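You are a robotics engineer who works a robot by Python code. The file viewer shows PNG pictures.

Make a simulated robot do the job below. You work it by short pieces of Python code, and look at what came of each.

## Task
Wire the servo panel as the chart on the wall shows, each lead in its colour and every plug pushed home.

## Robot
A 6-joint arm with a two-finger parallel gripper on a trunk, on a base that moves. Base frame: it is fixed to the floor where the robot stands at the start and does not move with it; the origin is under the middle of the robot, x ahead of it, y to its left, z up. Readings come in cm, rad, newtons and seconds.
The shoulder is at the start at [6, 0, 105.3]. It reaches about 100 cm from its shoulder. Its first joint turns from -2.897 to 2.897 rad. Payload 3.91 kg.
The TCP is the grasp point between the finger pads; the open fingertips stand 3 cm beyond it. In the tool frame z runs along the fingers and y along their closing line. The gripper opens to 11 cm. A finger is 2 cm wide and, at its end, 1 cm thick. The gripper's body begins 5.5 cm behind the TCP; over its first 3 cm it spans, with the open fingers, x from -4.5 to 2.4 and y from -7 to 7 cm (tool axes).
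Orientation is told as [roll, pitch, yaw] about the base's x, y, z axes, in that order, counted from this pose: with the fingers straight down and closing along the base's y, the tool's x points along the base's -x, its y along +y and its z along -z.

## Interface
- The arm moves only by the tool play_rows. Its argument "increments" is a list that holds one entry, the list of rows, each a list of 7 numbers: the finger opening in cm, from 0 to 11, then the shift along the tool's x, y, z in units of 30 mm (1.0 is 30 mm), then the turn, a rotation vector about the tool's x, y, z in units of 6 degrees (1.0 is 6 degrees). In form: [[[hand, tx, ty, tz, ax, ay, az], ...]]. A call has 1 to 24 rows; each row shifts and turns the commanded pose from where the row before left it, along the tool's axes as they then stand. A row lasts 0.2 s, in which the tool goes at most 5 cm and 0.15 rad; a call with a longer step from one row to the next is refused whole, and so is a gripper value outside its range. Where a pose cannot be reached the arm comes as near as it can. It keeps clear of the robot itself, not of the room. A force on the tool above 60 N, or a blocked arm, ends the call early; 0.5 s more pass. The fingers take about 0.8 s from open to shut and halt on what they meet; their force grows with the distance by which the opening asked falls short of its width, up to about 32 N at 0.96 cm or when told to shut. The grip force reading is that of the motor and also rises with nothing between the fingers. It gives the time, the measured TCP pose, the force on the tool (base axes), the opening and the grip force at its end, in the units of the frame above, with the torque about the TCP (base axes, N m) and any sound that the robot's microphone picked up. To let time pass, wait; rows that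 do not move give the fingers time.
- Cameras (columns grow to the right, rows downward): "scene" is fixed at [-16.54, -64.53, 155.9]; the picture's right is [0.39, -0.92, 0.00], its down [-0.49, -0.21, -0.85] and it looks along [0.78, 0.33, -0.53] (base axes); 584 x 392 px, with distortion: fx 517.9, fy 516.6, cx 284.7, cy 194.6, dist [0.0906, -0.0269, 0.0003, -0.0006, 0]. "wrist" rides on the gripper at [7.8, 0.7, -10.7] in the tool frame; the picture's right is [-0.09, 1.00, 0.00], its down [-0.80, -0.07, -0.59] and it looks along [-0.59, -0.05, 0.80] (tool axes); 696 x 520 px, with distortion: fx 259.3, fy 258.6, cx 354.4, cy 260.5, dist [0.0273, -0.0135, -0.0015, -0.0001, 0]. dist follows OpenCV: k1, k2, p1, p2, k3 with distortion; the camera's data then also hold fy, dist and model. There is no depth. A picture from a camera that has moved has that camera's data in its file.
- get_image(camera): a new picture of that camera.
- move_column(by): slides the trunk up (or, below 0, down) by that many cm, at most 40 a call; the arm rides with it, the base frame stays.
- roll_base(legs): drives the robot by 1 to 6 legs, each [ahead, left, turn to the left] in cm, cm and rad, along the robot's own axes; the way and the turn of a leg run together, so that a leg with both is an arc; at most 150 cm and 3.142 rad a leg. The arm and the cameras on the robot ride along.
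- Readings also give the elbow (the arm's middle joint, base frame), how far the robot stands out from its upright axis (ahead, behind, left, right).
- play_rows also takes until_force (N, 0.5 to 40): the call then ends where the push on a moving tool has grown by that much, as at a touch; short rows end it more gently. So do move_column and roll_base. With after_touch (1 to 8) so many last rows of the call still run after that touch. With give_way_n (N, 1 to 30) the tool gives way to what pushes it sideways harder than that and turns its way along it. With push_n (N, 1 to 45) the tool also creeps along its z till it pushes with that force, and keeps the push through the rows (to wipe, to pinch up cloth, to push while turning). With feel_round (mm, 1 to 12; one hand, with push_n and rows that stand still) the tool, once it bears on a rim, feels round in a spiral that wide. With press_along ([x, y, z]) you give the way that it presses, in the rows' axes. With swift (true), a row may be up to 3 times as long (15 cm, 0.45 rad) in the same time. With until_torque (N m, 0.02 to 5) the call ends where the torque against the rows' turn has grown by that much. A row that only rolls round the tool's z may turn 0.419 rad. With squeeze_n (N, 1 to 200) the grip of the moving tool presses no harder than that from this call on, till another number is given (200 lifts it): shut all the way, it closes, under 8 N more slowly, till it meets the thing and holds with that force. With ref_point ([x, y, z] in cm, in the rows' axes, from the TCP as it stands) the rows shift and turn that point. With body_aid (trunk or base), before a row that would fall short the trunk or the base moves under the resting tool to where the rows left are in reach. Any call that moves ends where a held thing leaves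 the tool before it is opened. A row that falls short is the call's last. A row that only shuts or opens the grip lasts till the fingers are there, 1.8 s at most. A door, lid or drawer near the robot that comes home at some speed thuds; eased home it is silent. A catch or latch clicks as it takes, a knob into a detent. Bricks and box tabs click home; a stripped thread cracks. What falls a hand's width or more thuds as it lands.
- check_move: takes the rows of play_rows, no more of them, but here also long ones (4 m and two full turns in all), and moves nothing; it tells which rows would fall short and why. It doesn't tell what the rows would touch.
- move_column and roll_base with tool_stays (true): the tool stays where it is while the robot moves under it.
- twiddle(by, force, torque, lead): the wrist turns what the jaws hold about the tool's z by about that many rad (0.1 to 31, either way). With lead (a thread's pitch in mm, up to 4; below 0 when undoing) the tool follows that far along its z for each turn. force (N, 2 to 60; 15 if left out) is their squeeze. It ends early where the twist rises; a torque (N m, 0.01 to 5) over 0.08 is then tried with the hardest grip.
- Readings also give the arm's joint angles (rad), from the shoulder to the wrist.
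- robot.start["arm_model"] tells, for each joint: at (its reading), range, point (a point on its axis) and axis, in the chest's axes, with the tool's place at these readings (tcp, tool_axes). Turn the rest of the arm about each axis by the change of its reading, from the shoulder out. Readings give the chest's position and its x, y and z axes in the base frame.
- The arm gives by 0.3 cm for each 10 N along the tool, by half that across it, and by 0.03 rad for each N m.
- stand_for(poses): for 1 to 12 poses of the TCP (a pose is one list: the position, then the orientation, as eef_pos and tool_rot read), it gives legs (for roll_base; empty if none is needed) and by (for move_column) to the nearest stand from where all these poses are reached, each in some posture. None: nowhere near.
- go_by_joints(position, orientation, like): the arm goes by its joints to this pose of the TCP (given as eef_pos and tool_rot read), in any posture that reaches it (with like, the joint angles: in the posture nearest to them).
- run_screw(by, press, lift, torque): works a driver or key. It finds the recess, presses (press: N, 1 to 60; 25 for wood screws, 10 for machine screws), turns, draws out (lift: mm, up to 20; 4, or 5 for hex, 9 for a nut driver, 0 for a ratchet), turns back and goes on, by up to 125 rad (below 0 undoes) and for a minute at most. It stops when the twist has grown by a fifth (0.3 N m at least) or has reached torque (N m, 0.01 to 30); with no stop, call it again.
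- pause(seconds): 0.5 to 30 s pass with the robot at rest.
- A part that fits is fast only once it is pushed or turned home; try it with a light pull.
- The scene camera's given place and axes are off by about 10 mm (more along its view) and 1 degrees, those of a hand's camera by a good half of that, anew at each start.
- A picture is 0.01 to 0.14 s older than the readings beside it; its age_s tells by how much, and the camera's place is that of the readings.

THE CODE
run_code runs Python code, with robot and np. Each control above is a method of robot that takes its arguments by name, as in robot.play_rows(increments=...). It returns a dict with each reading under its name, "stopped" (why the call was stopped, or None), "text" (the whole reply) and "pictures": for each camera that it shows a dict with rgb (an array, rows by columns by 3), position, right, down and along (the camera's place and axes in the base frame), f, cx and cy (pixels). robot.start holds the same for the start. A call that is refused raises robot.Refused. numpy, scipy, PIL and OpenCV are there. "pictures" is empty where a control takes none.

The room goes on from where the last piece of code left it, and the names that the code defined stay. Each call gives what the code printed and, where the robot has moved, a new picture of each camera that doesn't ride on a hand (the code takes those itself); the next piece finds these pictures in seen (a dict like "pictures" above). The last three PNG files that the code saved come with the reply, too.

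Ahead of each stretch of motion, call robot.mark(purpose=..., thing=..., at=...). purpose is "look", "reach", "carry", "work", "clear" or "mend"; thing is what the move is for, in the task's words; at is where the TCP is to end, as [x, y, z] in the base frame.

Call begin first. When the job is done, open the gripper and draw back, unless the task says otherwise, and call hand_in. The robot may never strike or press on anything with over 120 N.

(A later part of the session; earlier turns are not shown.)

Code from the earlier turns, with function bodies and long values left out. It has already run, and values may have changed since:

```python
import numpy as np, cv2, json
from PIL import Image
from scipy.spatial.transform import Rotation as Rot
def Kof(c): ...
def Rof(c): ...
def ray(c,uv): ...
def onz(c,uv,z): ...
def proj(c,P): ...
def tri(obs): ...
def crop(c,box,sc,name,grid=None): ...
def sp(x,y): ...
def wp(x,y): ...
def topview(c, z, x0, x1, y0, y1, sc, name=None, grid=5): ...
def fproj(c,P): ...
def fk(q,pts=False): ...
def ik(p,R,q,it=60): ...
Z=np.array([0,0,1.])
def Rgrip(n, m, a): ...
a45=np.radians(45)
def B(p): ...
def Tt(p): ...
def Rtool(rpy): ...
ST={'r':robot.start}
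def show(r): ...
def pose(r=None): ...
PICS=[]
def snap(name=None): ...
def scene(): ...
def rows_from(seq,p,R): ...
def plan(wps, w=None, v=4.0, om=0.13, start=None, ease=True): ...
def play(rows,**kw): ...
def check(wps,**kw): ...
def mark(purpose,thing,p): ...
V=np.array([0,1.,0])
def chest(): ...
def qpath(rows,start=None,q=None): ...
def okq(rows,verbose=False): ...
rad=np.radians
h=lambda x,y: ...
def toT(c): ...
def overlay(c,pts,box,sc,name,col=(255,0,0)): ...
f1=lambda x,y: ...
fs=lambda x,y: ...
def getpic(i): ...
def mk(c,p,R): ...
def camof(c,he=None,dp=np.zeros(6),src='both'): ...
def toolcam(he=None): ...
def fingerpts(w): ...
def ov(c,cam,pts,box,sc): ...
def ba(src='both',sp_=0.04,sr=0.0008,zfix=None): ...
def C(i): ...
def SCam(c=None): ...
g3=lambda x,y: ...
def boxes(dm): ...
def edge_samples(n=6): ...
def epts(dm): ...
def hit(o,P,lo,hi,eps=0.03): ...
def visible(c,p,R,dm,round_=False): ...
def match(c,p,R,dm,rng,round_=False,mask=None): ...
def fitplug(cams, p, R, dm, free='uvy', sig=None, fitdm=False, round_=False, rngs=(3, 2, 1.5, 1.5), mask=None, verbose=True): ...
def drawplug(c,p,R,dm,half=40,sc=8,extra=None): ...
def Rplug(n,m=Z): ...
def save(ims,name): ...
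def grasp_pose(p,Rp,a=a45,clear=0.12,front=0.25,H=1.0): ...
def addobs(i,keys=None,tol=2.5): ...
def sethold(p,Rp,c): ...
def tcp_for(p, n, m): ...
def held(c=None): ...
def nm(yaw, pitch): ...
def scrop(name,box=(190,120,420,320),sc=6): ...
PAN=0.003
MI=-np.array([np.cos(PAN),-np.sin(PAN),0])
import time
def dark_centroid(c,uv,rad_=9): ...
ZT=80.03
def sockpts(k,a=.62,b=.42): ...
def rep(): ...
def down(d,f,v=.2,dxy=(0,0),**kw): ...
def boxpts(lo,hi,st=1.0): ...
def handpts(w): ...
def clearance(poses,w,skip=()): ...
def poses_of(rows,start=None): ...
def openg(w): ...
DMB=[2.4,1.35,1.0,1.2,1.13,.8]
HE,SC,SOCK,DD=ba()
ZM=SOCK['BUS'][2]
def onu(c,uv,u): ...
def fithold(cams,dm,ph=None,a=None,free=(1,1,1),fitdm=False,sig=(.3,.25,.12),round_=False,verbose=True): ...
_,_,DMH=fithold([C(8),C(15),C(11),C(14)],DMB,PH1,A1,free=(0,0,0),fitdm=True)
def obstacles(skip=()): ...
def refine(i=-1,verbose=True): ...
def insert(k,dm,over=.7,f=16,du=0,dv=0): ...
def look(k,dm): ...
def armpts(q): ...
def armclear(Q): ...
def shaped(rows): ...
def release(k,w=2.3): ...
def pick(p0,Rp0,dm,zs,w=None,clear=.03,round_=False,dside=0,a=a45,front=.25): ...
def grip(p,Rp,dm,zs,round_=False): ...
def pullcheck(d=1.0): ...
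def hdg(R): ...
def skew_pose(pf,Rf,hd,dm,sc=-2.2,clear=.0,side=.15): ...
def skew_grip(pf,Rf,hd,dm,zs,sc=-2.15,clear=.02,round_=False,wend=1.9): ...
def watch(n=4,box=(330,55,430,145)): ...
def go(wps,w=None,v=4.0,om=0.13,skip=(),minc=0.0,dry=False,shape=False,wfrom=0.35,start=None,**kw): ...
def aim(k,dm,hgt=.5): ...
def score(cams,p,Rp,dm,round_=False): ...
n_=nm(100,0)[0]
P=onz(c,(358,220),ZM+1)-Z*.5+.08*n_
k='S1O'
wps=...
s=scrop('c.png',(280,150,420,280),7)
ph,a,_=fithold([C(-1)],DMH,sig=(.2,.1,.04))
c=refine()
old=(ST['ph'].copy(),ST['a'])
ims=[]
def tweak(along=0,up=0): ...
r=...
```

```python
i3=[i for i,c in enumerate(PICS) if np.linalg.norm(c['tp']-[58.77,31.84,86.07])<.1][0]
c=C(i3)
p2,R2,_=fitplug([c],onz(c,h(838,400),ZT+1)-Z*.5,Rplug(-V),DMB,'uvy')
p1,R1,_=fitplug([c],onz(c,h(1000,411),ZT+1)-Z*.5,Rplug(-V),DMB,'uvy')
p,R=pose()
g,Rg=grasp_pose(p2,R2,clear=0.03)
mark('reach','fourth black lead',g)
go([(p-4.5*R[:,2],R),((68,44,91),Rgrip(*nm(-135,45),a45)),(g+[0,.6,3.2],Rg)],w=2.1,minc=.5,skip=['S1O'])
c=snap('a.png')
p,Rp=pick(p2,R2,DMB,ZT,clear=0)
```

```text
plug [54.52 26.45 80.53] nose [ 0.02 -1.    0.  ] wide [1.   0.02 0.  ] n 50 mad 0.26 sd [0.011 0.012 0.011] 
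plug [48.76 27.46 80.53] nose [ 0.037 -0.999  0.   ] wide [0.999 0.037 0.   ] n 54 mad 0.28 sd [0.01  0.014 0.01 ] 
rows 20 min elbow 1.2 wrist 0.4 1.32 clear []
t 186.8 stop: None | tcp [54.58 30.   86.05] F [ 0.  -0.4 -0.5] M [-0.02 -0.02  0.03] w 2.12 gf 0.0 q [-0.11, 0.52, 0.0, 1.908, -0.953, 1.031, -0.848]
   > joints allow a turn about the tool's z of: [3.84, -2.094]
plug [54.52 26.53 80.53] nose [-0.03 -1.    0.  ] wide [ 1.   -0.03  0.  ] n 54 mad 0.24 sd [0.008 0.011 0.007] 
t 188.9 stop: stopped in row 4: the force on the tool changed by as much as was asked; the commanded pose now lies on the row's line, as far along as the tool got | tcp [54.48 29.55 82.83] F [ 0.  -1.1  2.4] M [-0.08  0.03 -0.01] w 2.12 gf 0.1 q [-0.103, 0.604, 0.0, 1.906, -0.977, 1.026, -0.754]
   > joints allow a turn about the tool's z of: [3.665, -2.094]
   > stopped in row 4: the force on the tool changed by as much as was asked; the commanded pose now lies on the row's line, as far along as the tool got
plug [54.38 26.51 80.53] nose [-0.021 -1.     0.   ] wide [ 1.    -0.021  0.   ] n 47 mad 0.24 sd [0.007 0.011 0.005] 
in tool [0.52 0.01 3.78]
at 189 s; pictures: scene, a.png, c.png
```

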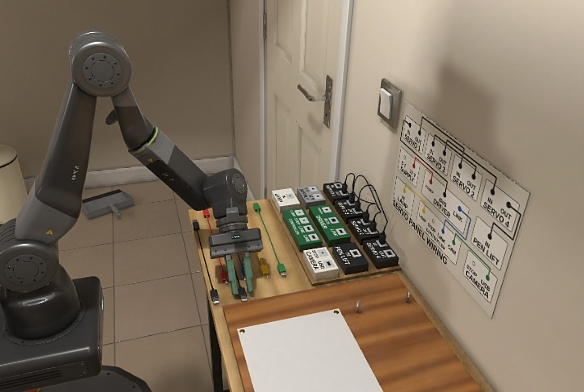

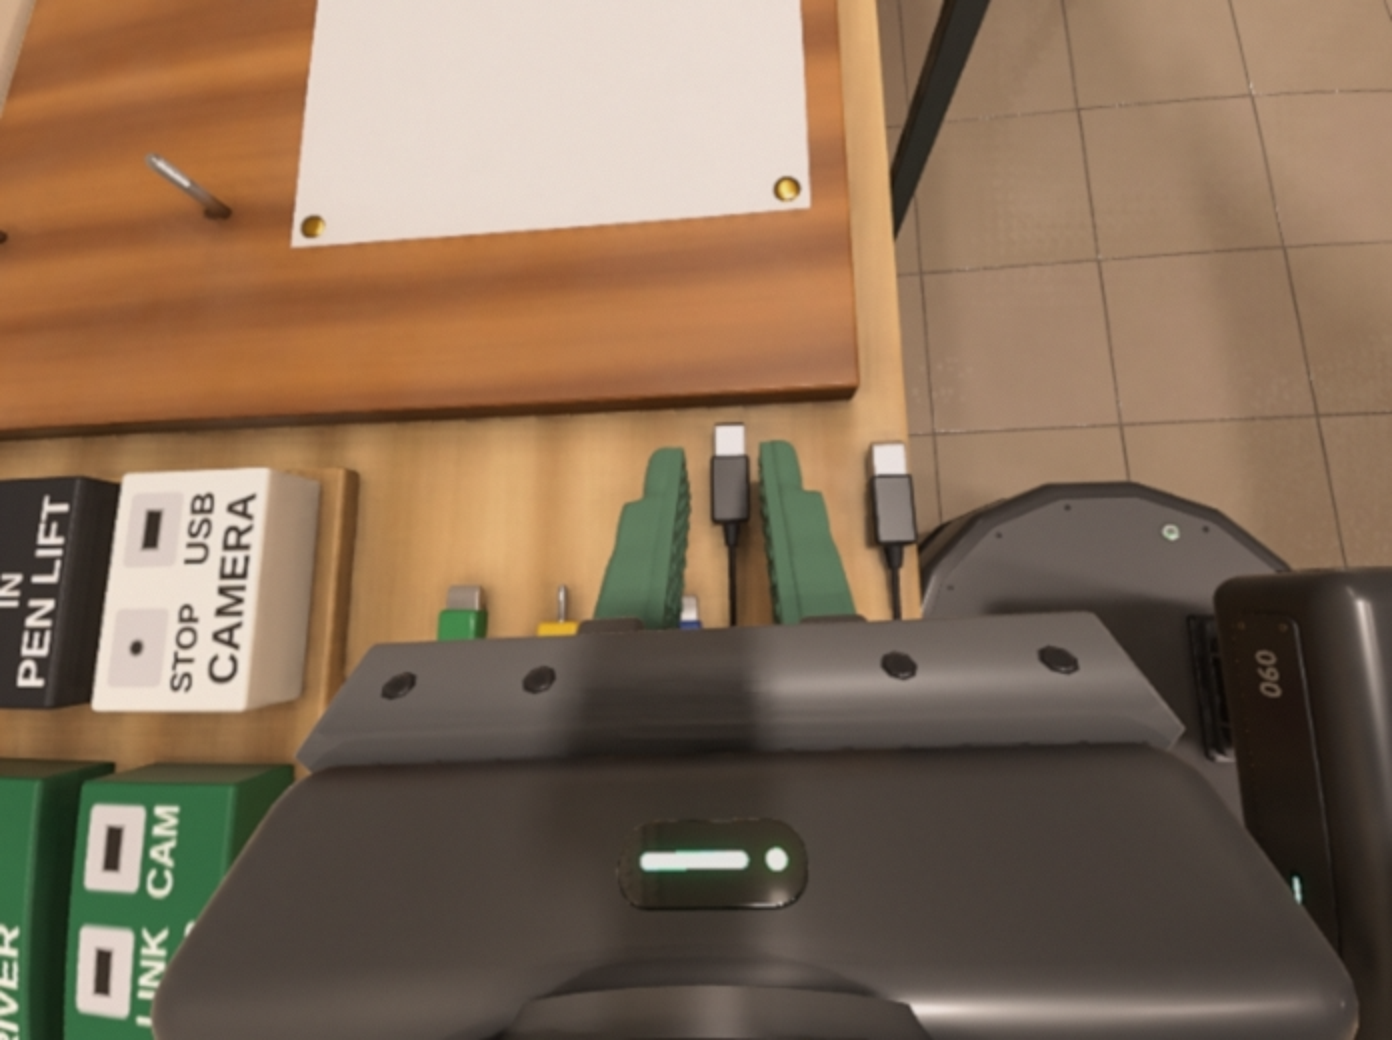

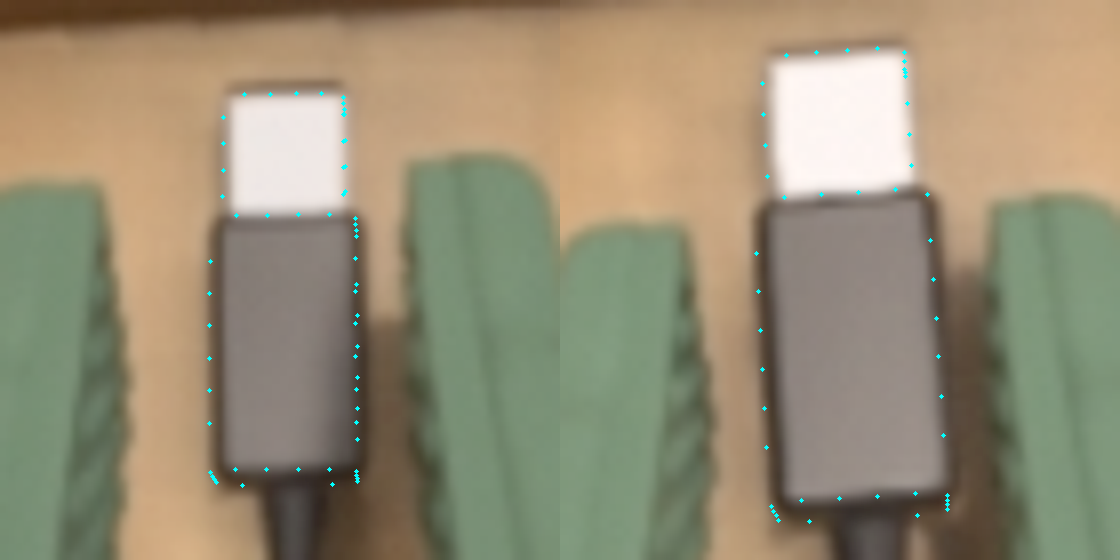

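```python
grip(p,Rp,DMB,ZT)
end=tcp_for((78.9,44.2,104.7),*nm(-98,70))
mark('carry','fourth black lead',end[0])
u_=54.5
wps=[tcp_for((u_,28,85.5),*nm(-90,8)),tcp_for((u_,33.5,92.5),*nm(-90,30)),tcp_for((u_,42.5,97.5),*nm(-90,52)),tcp_for((u_,50.7,99.6),*nm(-91,68)),tcp_for((u_,52,101.5),*nm(-92,70))]
go(wps,v=2.6,om=.12,minc=.5)
go([tcp_for((60,50.5,105),*nm(-93,70)),end],v=1.7,om=.1,shape=True,minc=1)
def watch(n=3,P=None):
    ims=[]
    for i in range(n):
        snap();c=C(-1);s=SCam(scene());time.sleep(.1)
        if P is None: P=held()[0]+[1,4,-19.2]
        x,y=fproj(c,P)[0];xs,ys=fproj(s,P)[0]
        crop(c,(int(x)-50,int(y)-40,int(x)+50,int(y)+40),4,'t.png',20);a1=np.array(Image.open('t.png'));crop(s,(int(xs)-25,int(ys)-22,int(xs)+25,int(ys)+22),8,'t.png',10)
        a2=np.array(Image.open('t.png'));cv2.drawMarker(a1,(200,160),(255,0,255),0,12,1);cv2.drawMarker(a2,(200,176),(255,0,255),0,12,1)
        ims.append(np.vstack([a1,a2]))
    import os;os.remove('t.png');save([(255*(x/255.)**.7).astype(np.uint8) for x in ims],'a.png');print('expected face',P.round(1));return c,s
c,s=watch()
```

```text
t 189.7 stop: None | tcp [54.42 29.56 82.84] F [-0.9 -1.1  2.6] M [-0.09  0.03 -0.01] w 1.41 gf 31.9 q [-0.101, 0.604, 0.0, 1.902, -0.965, 1.028, -0.759]
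   > mean force: [-0.81, -0.59, 2.43]
   > joints allow a turn about the tool's z of: [3.665, -2.094]
plug [54.46 26.46 80.53] nose [-0.037 -0.999  0.   ] wide [ 0.999 -0.037  0.   ] n 48 mad 0.24 sd [0.007 0.012] 
hold [ 0.5  -0.07  3.81] 44.9
rows 14 min elbow 1.33 wrist 1.03 1.53 clear [(1.23, 0, ('finger', 'table'))]
t 193.0 stop: None | tcp [ 54.34  50.83 105.1 ] F [-0.3 -0.   0.3] M [-0.01 -0.   -0.01] w 1.4 gf 31.9 q [-0.112, 0.225, 0.0, 1.328, 0.431, 1.531, -1.45]
   > joints allow a turn about the tool's z of: [4.363, -1.571]
rows 20 min elbow 0.33 wrist 1.53 1.9 clear []
t 198.0 stop: None | tcp [ 79.03  43.01 108.3 ] F [-0.3  0.4  0. ] M [ 0.01  0.02 -0.02] w 1.4 gf 32.1 q [0.04, 0.846, 0.0, 0.319, 0.456, 1.899, -1.323]
   > joints allow a turn about the tool's z of: [4.189, -1.571]
expected face [80.2 48.1 85.4]
at 201 s; pictures: scene, b.png, a.png
```

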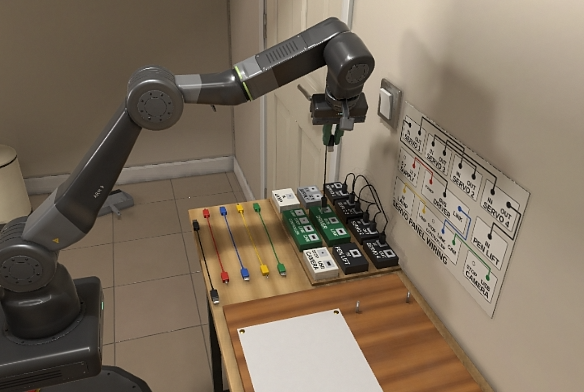

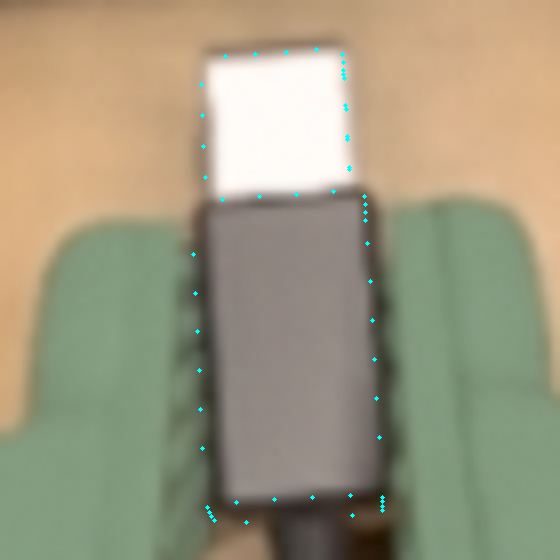

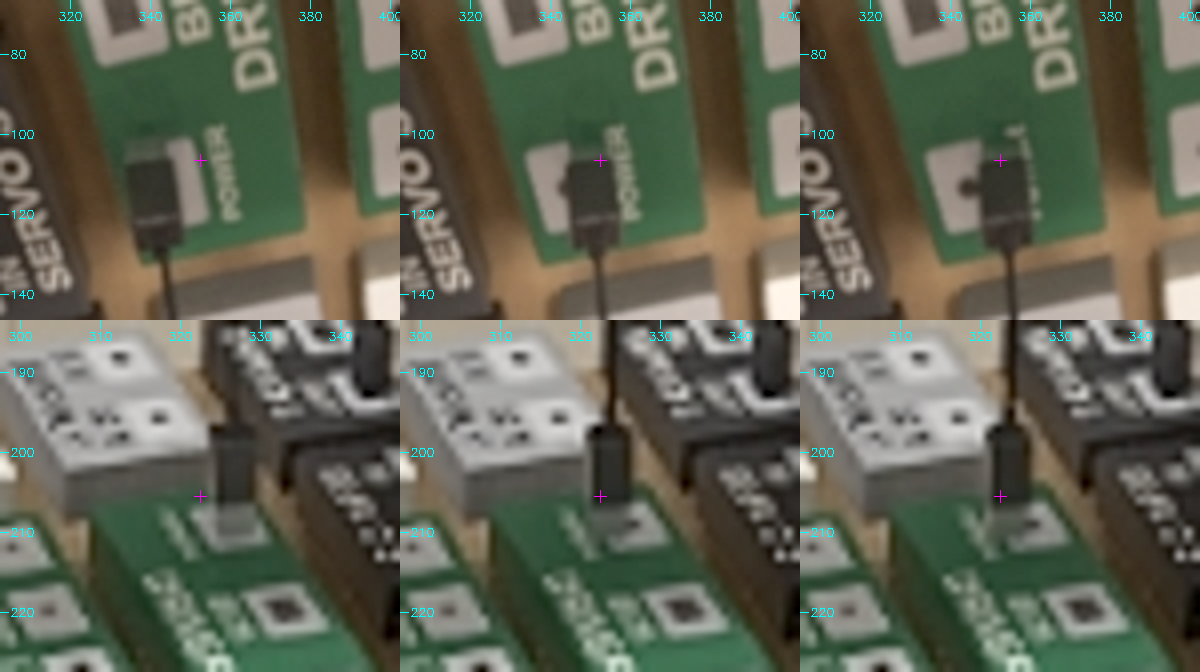

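```python
k='S4O'
mark('carry','black plug to SERVO 4 OUT',tcp_for(SOCK[k]+[0,0,1.7],-Z,MI)[0])
wps=[tcp_for((78.5,44.1,103.5),*nm(-98,70)),tcp_for((78.7,39,100.9),*nm(-100,70)),tcp_for((79.2,33.7,96.5),*nm(-112,72)),tcp_for((80.5,30.3,91.8),*nm(-145,80)),tcp_for(SOCK[k]+[-4,0,5],*nm(-174,88)),tcp_for(SOCK[k]+[-1.2,0,3.4],-Z,MI)]
go(wps,v=1.7,om=.11,minc=.5)
c=snap('a.png');s=scrop('b.png',(280,150,420,280),7)
ph,a,_=fithold([C(-1)],DMH,sig=(.2,.1,.03))
```

```text
rows 22 min elbow 0.38 wrist 0.5 1.87 clear []
t 205.4 stop: None | tcp [85.58 28.91 89.95] F [ 0.  -0.3  0. ] M [-0.01 -0.02 -0.01] w 1.4 gf 32.0 q [0.134, 0.798, 0.0, 1.075, 0.22, 0.499, -0.297]
   > joints allow a turn about the tool's z of: [3.316, -2.618]
hold fit: along,up,pitch,side [ 0.027  0.015  0.013 -0.013] sd [0.027 0.066 0.025 0.006] mad 0.13 n 52
at 207 s; pictures: scene, a.png, b.png
```

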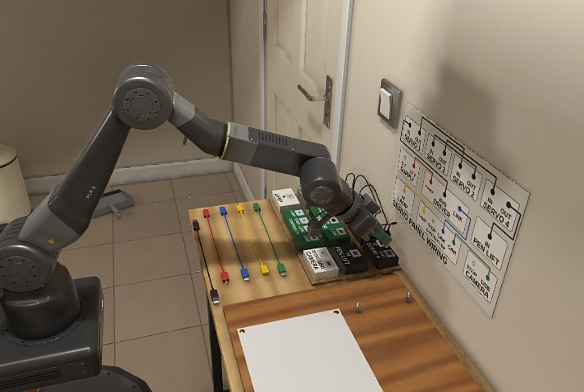

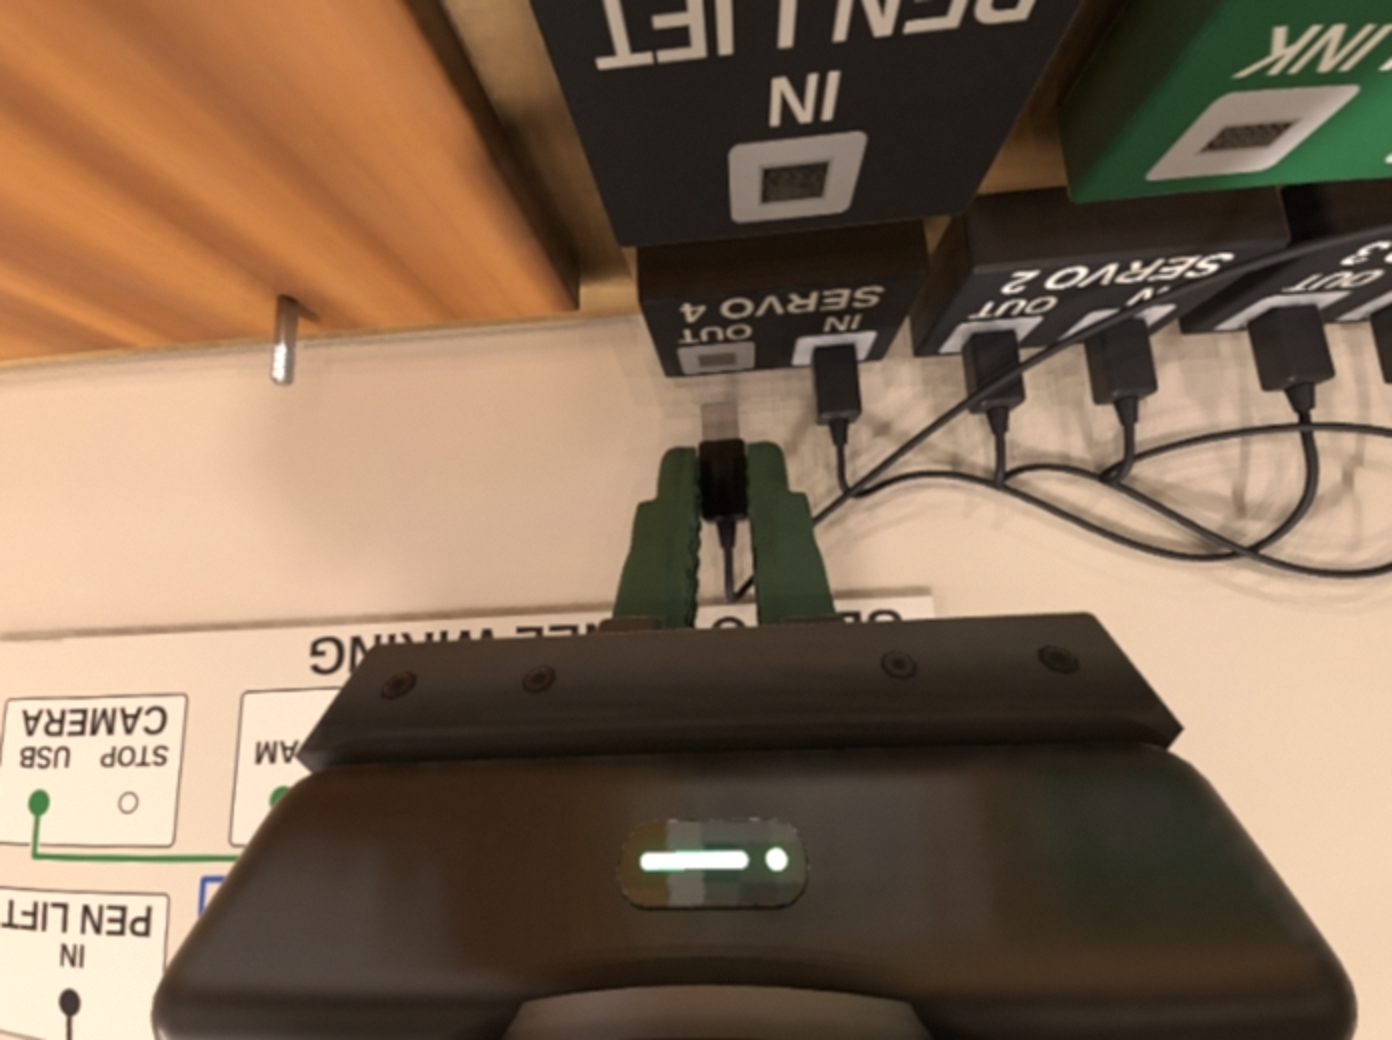

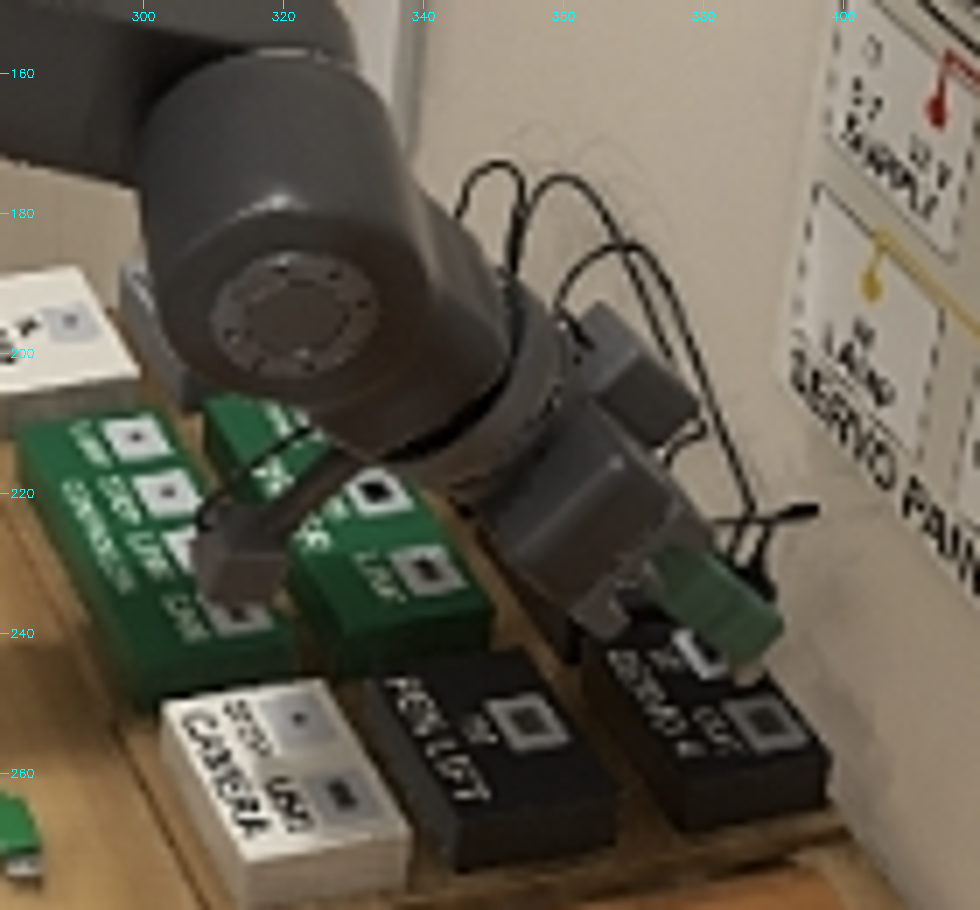

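```python
tweak(.03,.02)
aim(k,DMH)
r=insert(k,DMH);look(k,DMH)
if 'snap' in r['text']:
    r=pullcheck(1.0);release(k)
    p,R=pose()
    pf=np.array([80.6,47.4,ZM+.5]);Rf=Rplug(nm(115,0)[0])
    g,Rg,w,F0=skew_pose(pf,Rf,100,DMB)
    mark('reach','free plug of the fourth black lead',g)
    go([(p-4.5*R[:,2],R),((78,38,94),Rgrip(*nm(138,52),a45)),(g+[0,-.8,2.6],Rg)],w=4.2,minc=.5,skip=[k])
    c=snap('a.png');s=scrop('b.png',(280,150,420,280),7)
```

```text
rows 3 min elbow 1.05 wrist 0.48 0.49 clear [(1.39, 1, ('finger', 'plug S4I'))]
t 209.1 stop: None | tcp [86.58 28.9  88.39] F [ 0.5 -0.3  0.5] M [-0.03 -0.   -0.03] w 1.4 gf 32.0 q [0.133, 0.834, 0.0, 1.056, 0.225, 0.482, -0.302]
   > joints allow a turn about the tool's z of: [3.316, -2.618]
error [-0.11  0.04  1.83]
t 211.9 stop: None | tcp [86.72 28.84 86.58] F [ 0.6 -0.2 13. ] M [ 0.01 -0.3  -0.01] w 1.4 gf 32.0 q [0.133, 0.86, 0.0, 1.072, 0.251, 0.428, -0.333]
   > joints allow a turn about the tool's z of: [3.316, -2.618]
   > heard: snap
   plug face [89.08 28.84 83.53] above socket 0.08 nose [ 0.016 -0.001 -1.   ]
t 213.2 stop: None | tcp [86.77 28.83 86.61] F [ 6.9  0.2 -4.2] M [-0.02 -0.14  0.01] w 1.4 gf 32.1 q [0.133, 0.855, 0.0, 1.068, 0.244, 0.447, -0.325]
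   > mean force: [4.29, -4.46, -3.18]
   > joints allow a turn about the tool's z of: [3.316, -2.618]
   plug face [89.1  28.82 83.54] above socket 0.09 nose [ 0.005  0.001 -1.   ]
t 214.5 stop: None | tcp [86.76 28.81 86.63] F [-0.1 -0.3  0.3] M [-0.02  0.02 -0.01] w 2.28 gf 0.0 q [0.133, 0.859, 0.0, 1.063, 0.246, 0.45, -0.325]
   > mean force: [0.54, -0.49, -0.28]
   > joints allow a turn about the tool's z of: [3.316, -2.618]
rows 19 min elbow 0.45 wrist 0.46 1.81 clear [(0.84, 17, ('forearm', 'switch')), (1.12, 0, ('finger', 'plug S4I'))]
t 218.8 stop: None | tcp [81.2  43.65 88.84] F [0.2 0.6 0.4] M [-0.01  0.02  0.01] w 4.19 gf 0.1 q [0.124, 1.094, 0.0, 0.445, 0.761, 1.82, 1.368]
   > joints allow a turn about the tool's z of: [1.571, -4.363]
at 219 s; pictures: scene, c.png, a.png, b.png
```

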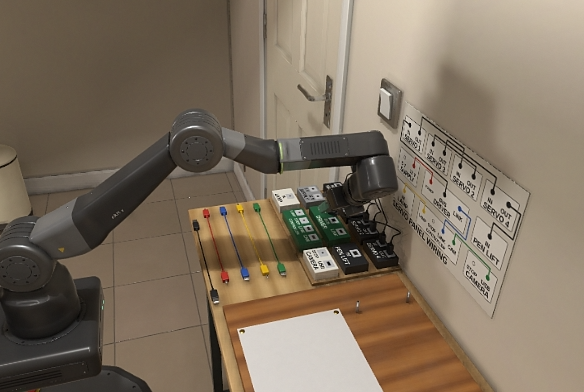

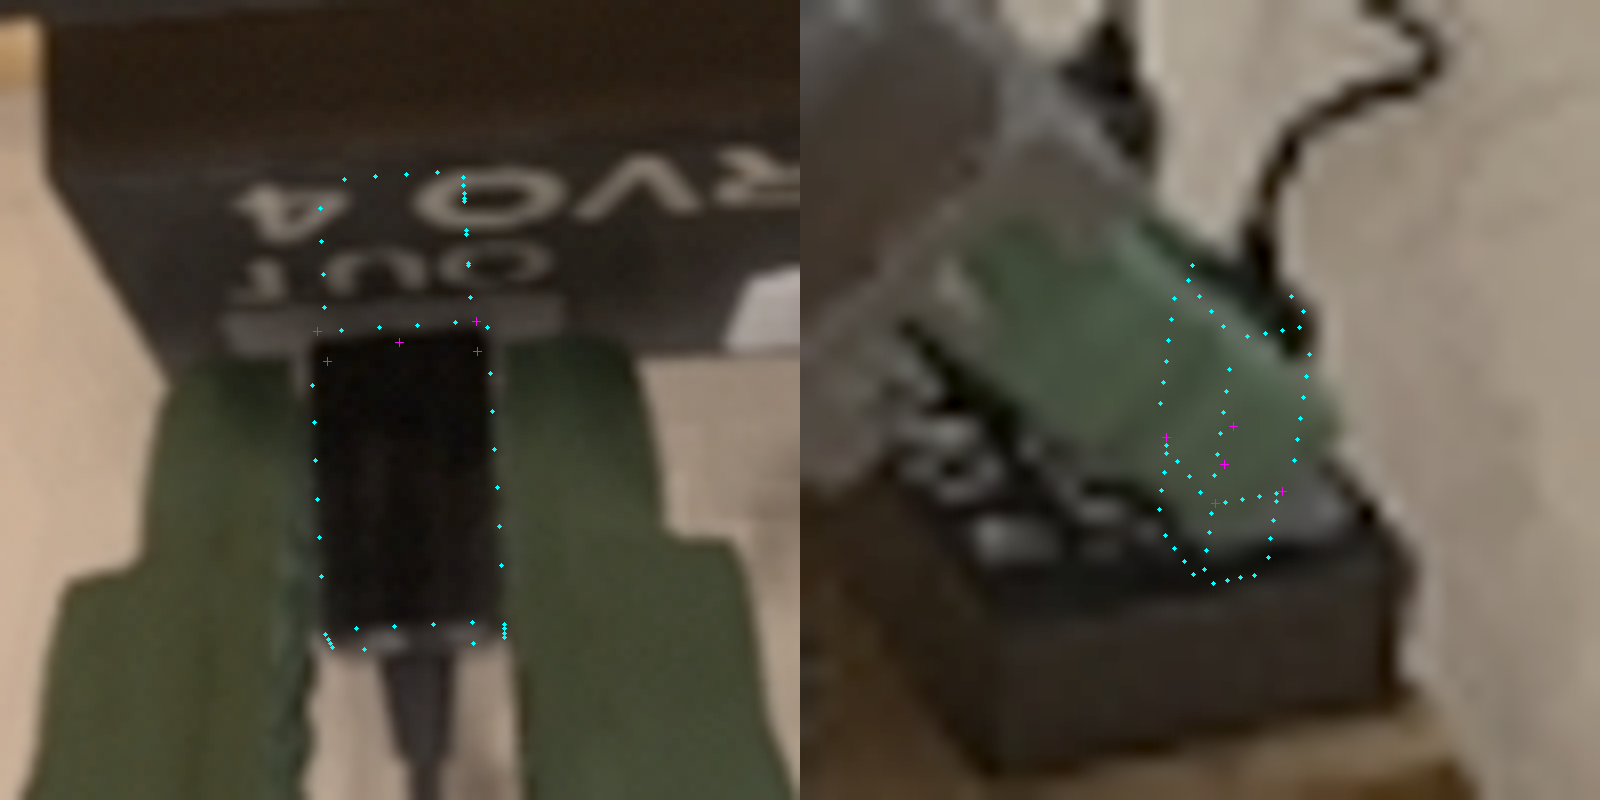

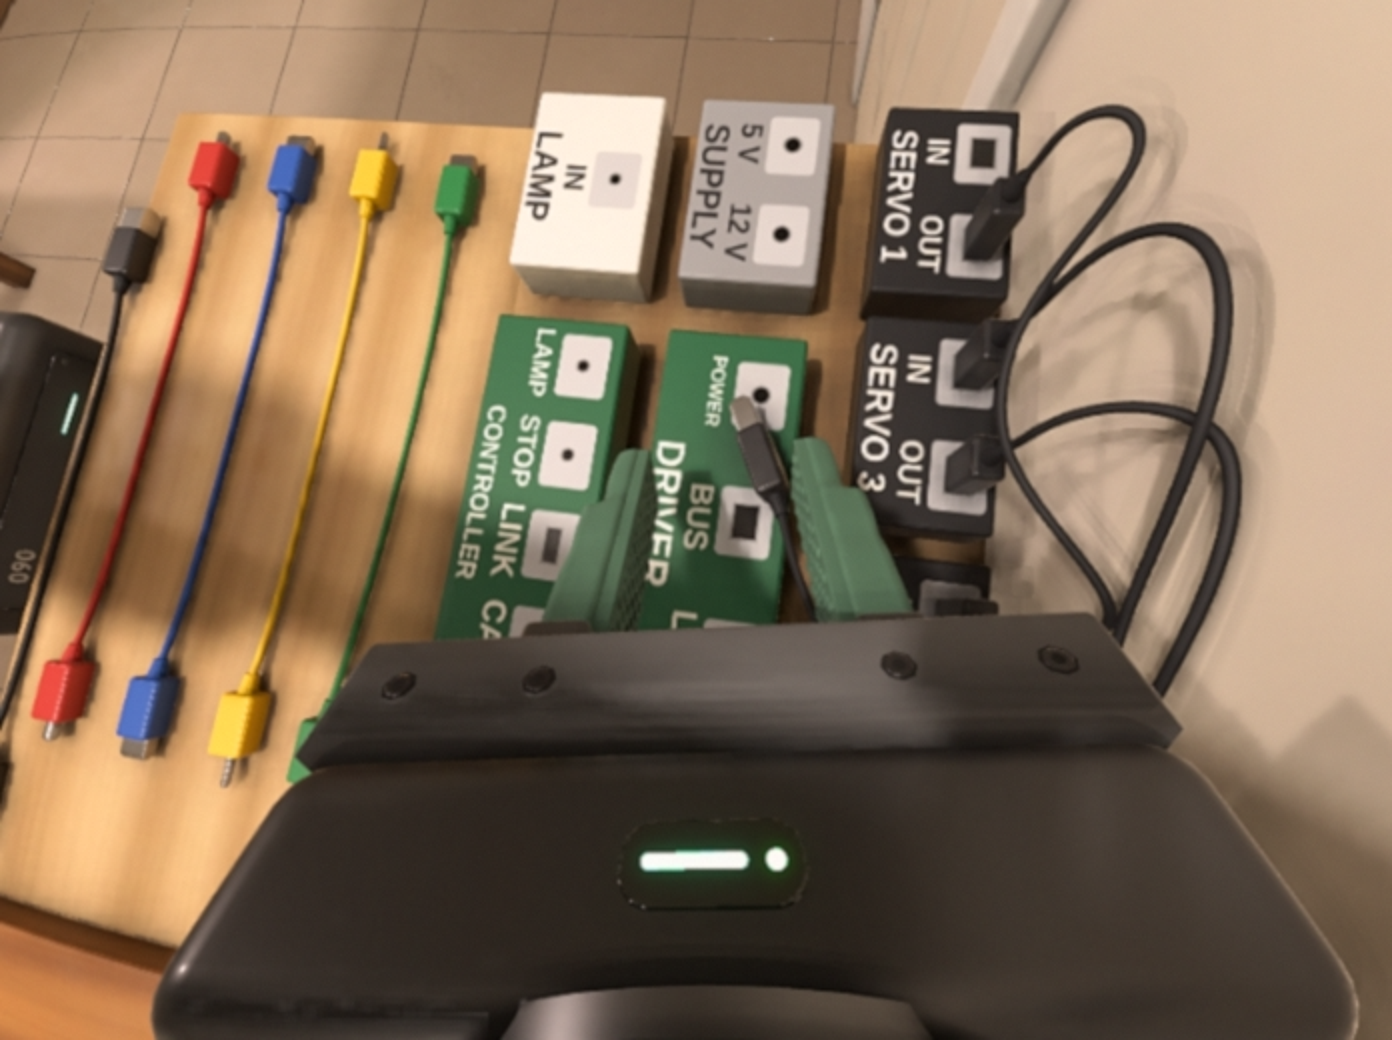

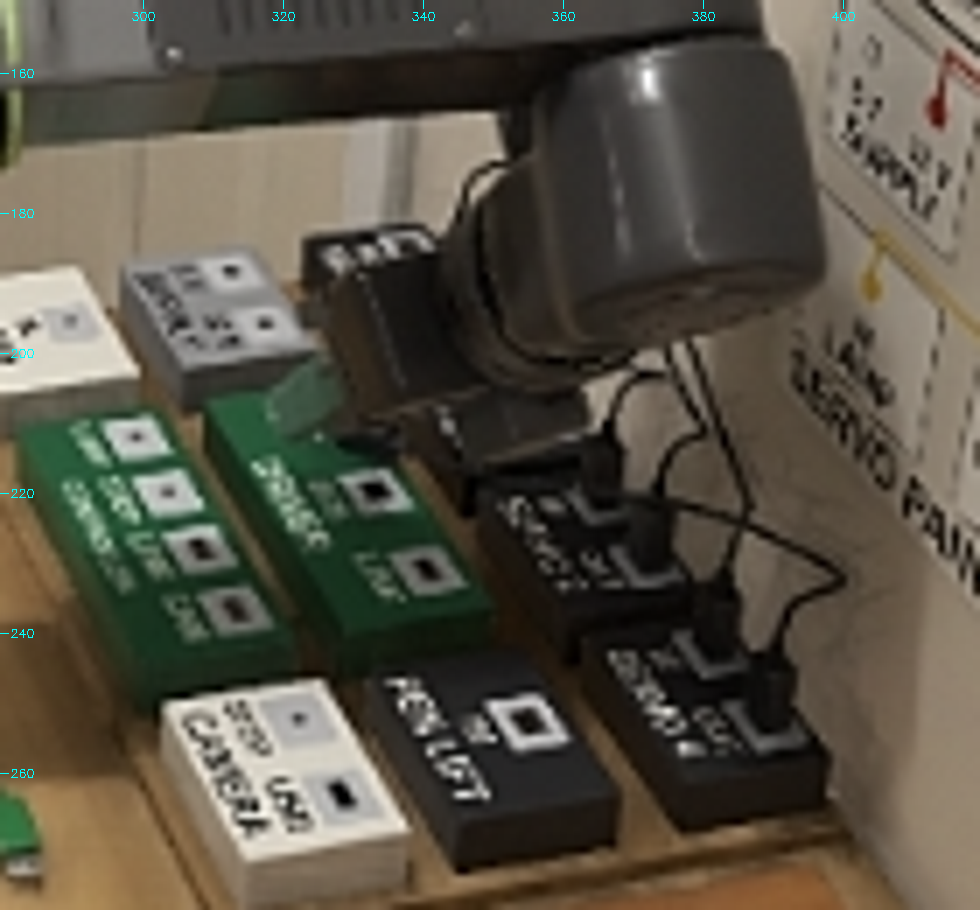

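```python
c=refine()
DMS=[2.4,1.0,1.36,1.2,.8,1.13]
P=onz(c,h(749,430),ZM+1.36)-Z*.68;print(P)
pf,Rf,_=fitplug([c],P,Rplug(nm(122,0)[0]),DMS,'uvy');print(hdg(Rf))
pf2,Rf2,_=fitplug([c],pf,Rf,DMS,'uvyr');print(np.degrees(np.arcsin(Rf2[2,1])))
crop(c,(340,180,420,270),8,'t.png',10)
save([drawplug(c,pf,Rf,DMS,45,8),(255*(np.array(Image.open('t.png'))/255.)**.6).astype(np.uint8)],'a.png')
import os;os.remove('t.png')
```

```text
refine 6 [-0.007 -0.027  0.135] mad 0.17
[81.42277815 47.73792734 84.13103145]
plug [81.54 47.74 84.13] nose [-0.494  0.87   0.   ] wide [-0.87  -0.494  0.   ] n 32 mad 0.17 sd [0.012 0.024 0.009] 
119.57103091598789
plug [81.54 47.75 84.13] nose [-0.489  0.872  0.   ] wide [-0.872 -0.489  0.013] n 33 mad 0.06 sd [0.014 0.031 0.009 0.027] 
0.727446098762558
at 219 s; pictures: a.png
```

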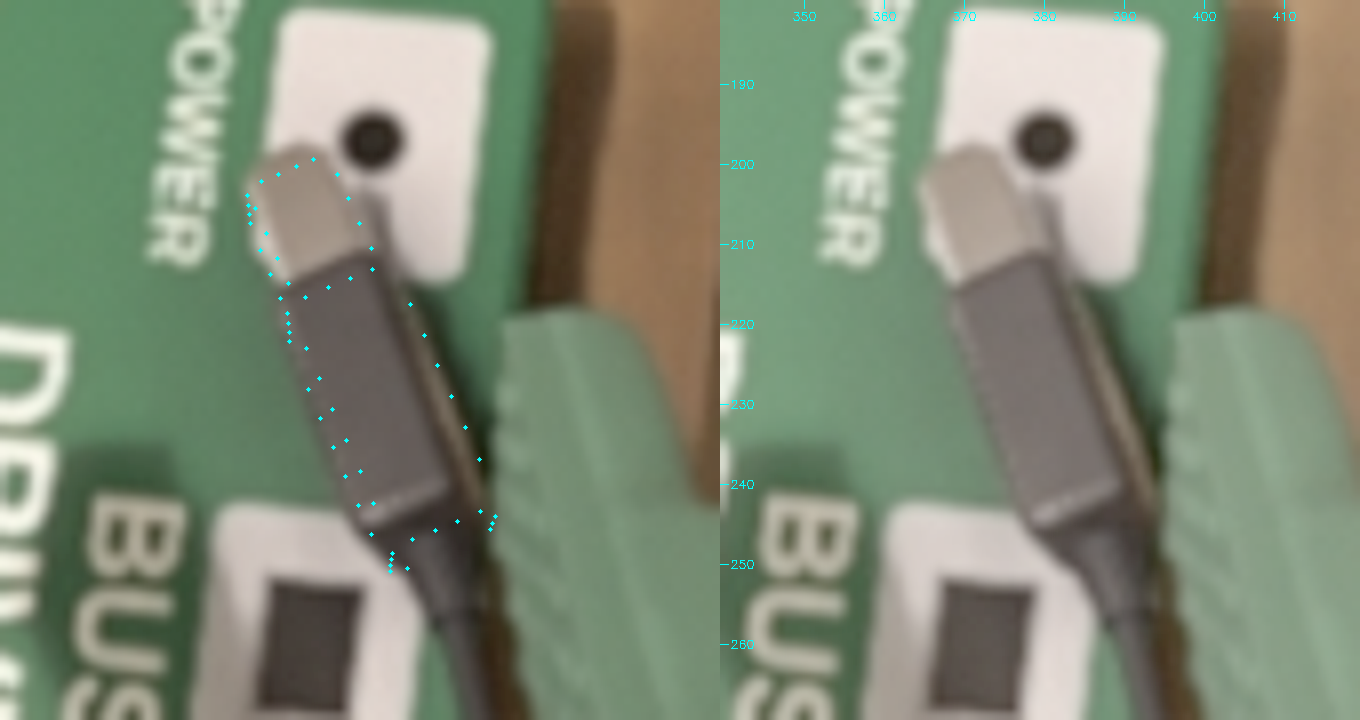

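```python
R_=Rplug(nm(121,0)[0])@Rot.from_rotvec([rad(-12),0,0]).as_matrix()
pf,Rf,_=fitplug([c],[81.56,47.88,ZM+.75],R_,DMS,'uvyr',rngs=(2,1.5,1.5));print(hdg(Rf),np.degrees(np.arcsin(Rf[2,1])))
pf2,Rf2,_=fitplug([c],pf,Rf,DMS,'uvzypr',rngs=(1.5,1.5))
save([drawplug(c,pf,Rf,DMS,35,10),drawplug(c,pf2,Rf2,DMS,35,10)],'a.png')
ST['ph']=np.array([.6,0,3.8]);ST['a']=a45
MV=np.array([np.sin(PAN),np.cos(PAN),0])
t=tcp_for(SOCK['PEN'],-Z,MV);print(clearance([t],1.0)[:8],clearance([t],2.0)[:3])
rows=plan([tcp_for((80,44,88),*nm(98,20)),tcp_for((80,36,90),*nm(94,60)),t]);Q=qpath(rows);print(Q[-1].round(2),okq(rows),armclear(Q)[:4])
```

```text
plug [81.56 47.96 84.2 ] nose [-0.474  0.88   0.   ] wide [-0.87  -0.469 -0.153] n 37 mad 0.13 sd [0.016 0.015 0.014 0.015] 
118.30287969840444 -8.828403100999303
plug [81.62 47.93 84.26] nose [-0.436  0.897 -0.066] wide [-0.885 -0.441 -0.146] n 46 mad 0.11 sd [0.025 0.167 0.382 0.007 0.066 0.015] 
[(0.28, 0, ('finger', 'pen')), (2.15, 0, ('finger', 's4')), (2.2, 0, ('body', 'plug S2O')), (3.3, 0, ('body', 'plug S2I')), (3.3, 0, ('finger', 'plate')), (3.46, 0, ('camera', 'drv')), (3.66, 0, ('finger', 's2')), (3.7, 0, ('finger', 'table'))] [(0.28, 0, ('finger', 'pen')), (1.65, 0, ('finger', 's4')), (2.2, 0, ('body', 'plug S2O'))]
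[-0.14  1.05  0.87 -0.79  1.41  1.9   0.  ] True [(0.87, 0, ('forearm', 'switch')), (2.6, 0, ('forearm', 'wall')), (8.25, 13, ('forearm', 'drv')), (8.36, 13, ('forearm', 'plug S3I'))]
at 219 s; pictures: a.png
```

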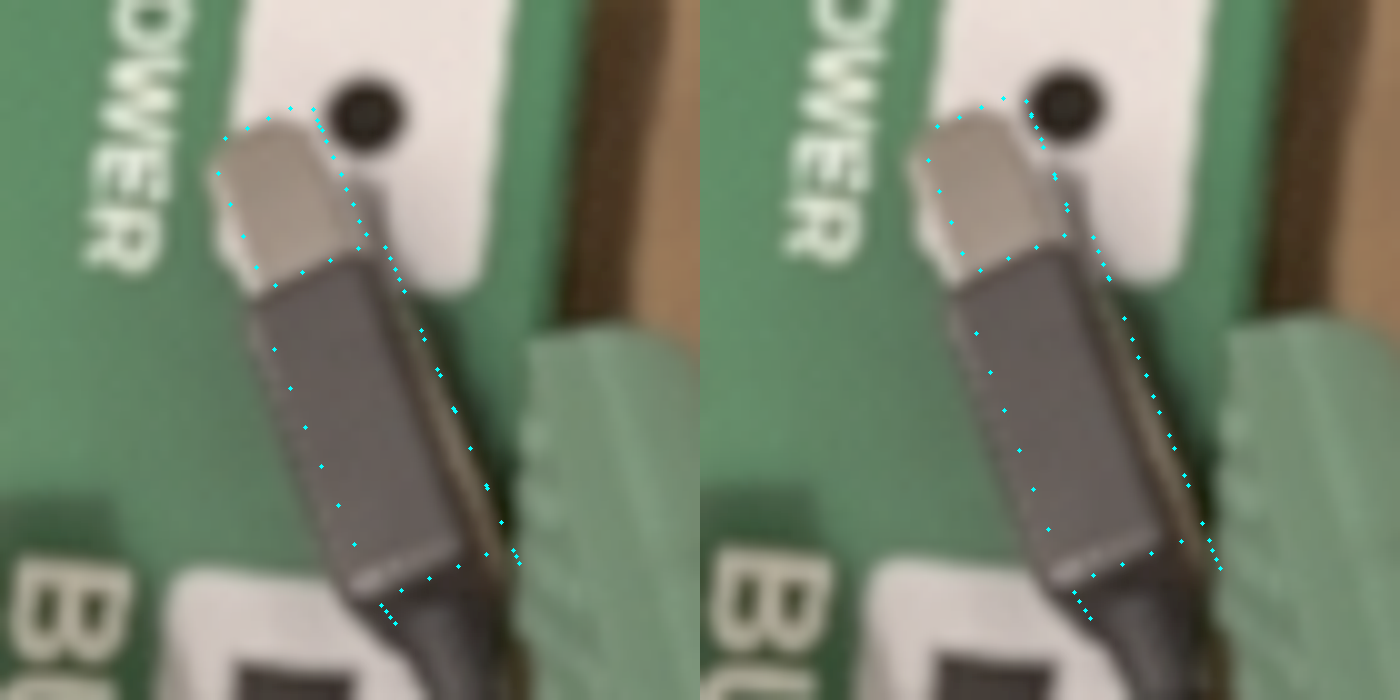

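```python
n_=nm(100,0)[0];l_=np.array([n_[1],-n_[0],0])
F0=np.array([81.55,47.85,ZM+.5])+.15*n_-.5*l_
g,Rg=grasp_pose(F0,Rplug(n_),clear=.06)
go([(g+Z*1.4,Rg),(g,Rg)],w=4.7,v=1,start=(c['tp2'],c['tR2']),until_force=3,minc=-.1)
p,R=pose()
ws=(4.4,4.1,3.8,3.4,3.0,2.6,2.2,1.9);sh=(.25,.5,.75,.95,1.05,1.1,1.1,1.1)
play(rows_from([(p-l_*x,R,w) for x,w in zip(sh,ws)],p,R))
snap();c=refine()
crop(c,(320,180,410,270),8,'a.png',10)
```

```text
rows 5 min elbow 0.45 wrist 1.75 1.8 clear [(-0.07, 4, ('finger', 'drv')), (0.68, 4, ('finger', 's3')), (0.79, 0, ('forearm', 'switch'))]
t 220.5 stop: None | tcp [81.3  45.04 86.3 ] F [-0.2  0.6  0.3] M [-0.02  0.01  0.01] w 4.67 gf 0.1 q [0.105, 1.107, 0.0, 0.494, 0.763, 1.758, 1.333]
   > joints allow a turn about the tool's z of: [1.571, -4.189]
t 222.5 stop: None | tcp [80.5  44.84 86.26] F [ 0.2 -0.7 -0.4] M [-0.01  0.01  0.01] w 1.85 gf 0.0 q [0.11, 1.082, 0.0, 0.546, 0.757, 1.738, 1.309]
   > mean force: [0.11, -0.26, 0.28]
   > joints allow a turn about the tool's z of: [1.571, -4.189]
refine 6 [-0.112  0.012  0.055] mad 0.25
at 223 s; pictures: scene, a.png
```

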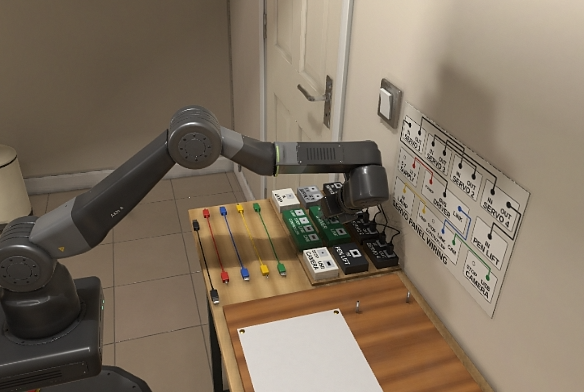

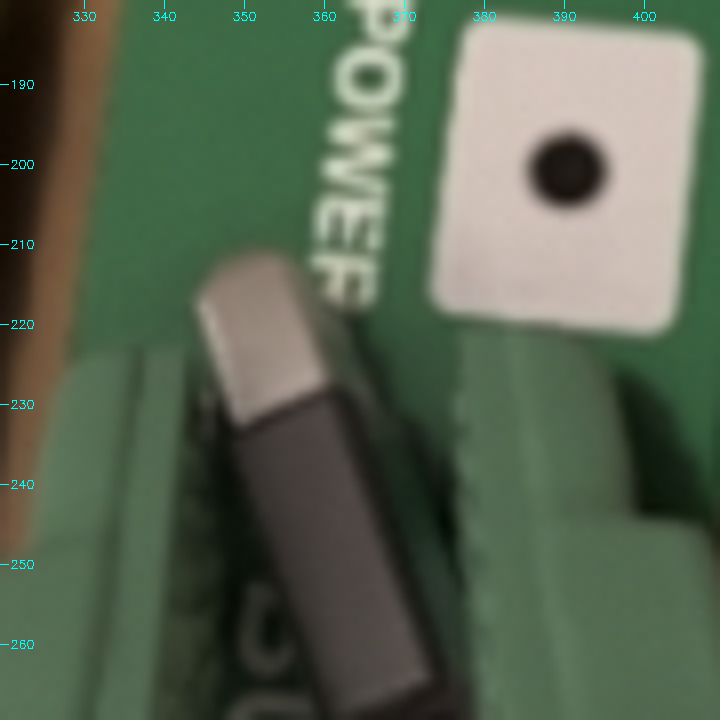

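```python
s=SCam(scene())
P=onz(c,(355.5,230.7),ZM+1.45)-Z*.68+.2*l_;print(P)
ims=[]
for roll in (-10,-20,-30):
    R_=Rplug(nm(118,0)[0])@Rot.from_rotvec([rad(roll),0,0]).as_matrix()
    P_=onz(c,(355.5,230.7),ZM+.5*np.sin(rad(-roll))+1.36*np.cos(rad(roll)))-R_[:,2]*.68
    pf,Rf,_=fitplug([c],P_,R_,DMS,'uvyr',rngs=(1.5,1.2));print(hdg(Rf),np.degrees(np.arcsin(Rf[2,1])),score([c],pf,Rf,DMS))
    ims.append(np.vstack([drawplug(c,P_,R_,DMS,40,6),drawplug(c,pf,Rf,DMS,40,6)]))
save(ims,'a.png')
crop(c,(325,195,405,315),9,'b.png',10);a_=np.array(Image.open('b.png'));Image.fromarray((255*(a_/255.)**.55).astype(np.uint8)).save('b.png')
```

```text
[79.92496931 46.99558133 84.22103145]
plug [79.78 47.06 84.21] nose [-0.484  0.875  0.   ] wide [-0.86  -0.476 -0.183] n 41 mad 0.15 sd [0.018 0.013 0.009 0.033] 
118.93350505582586 -10.540867529992521 0.4146277192563823
plug [79.85 47.09 84.26] nose [-0.483  0.876  0.   ] wide [-0.83  -0.458 -0.318] n 41 mad 0.11 sd [0.011 0.011 0.009 0.022] 
118.87252385397666 -18.555296325003702 0.5013871321032872
plug [79.96 47.15 84.29] nose [-0.46   0.888  0.   ] wide [-0.763 -0.395 -0.512] n 34 mad 0.1 sd [0.014 0.01  0.01  0.028] 
117.37582531747819 -30.807878174267017 0.43521443132454624
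at 223 s; pictures: a.png, b.png
```

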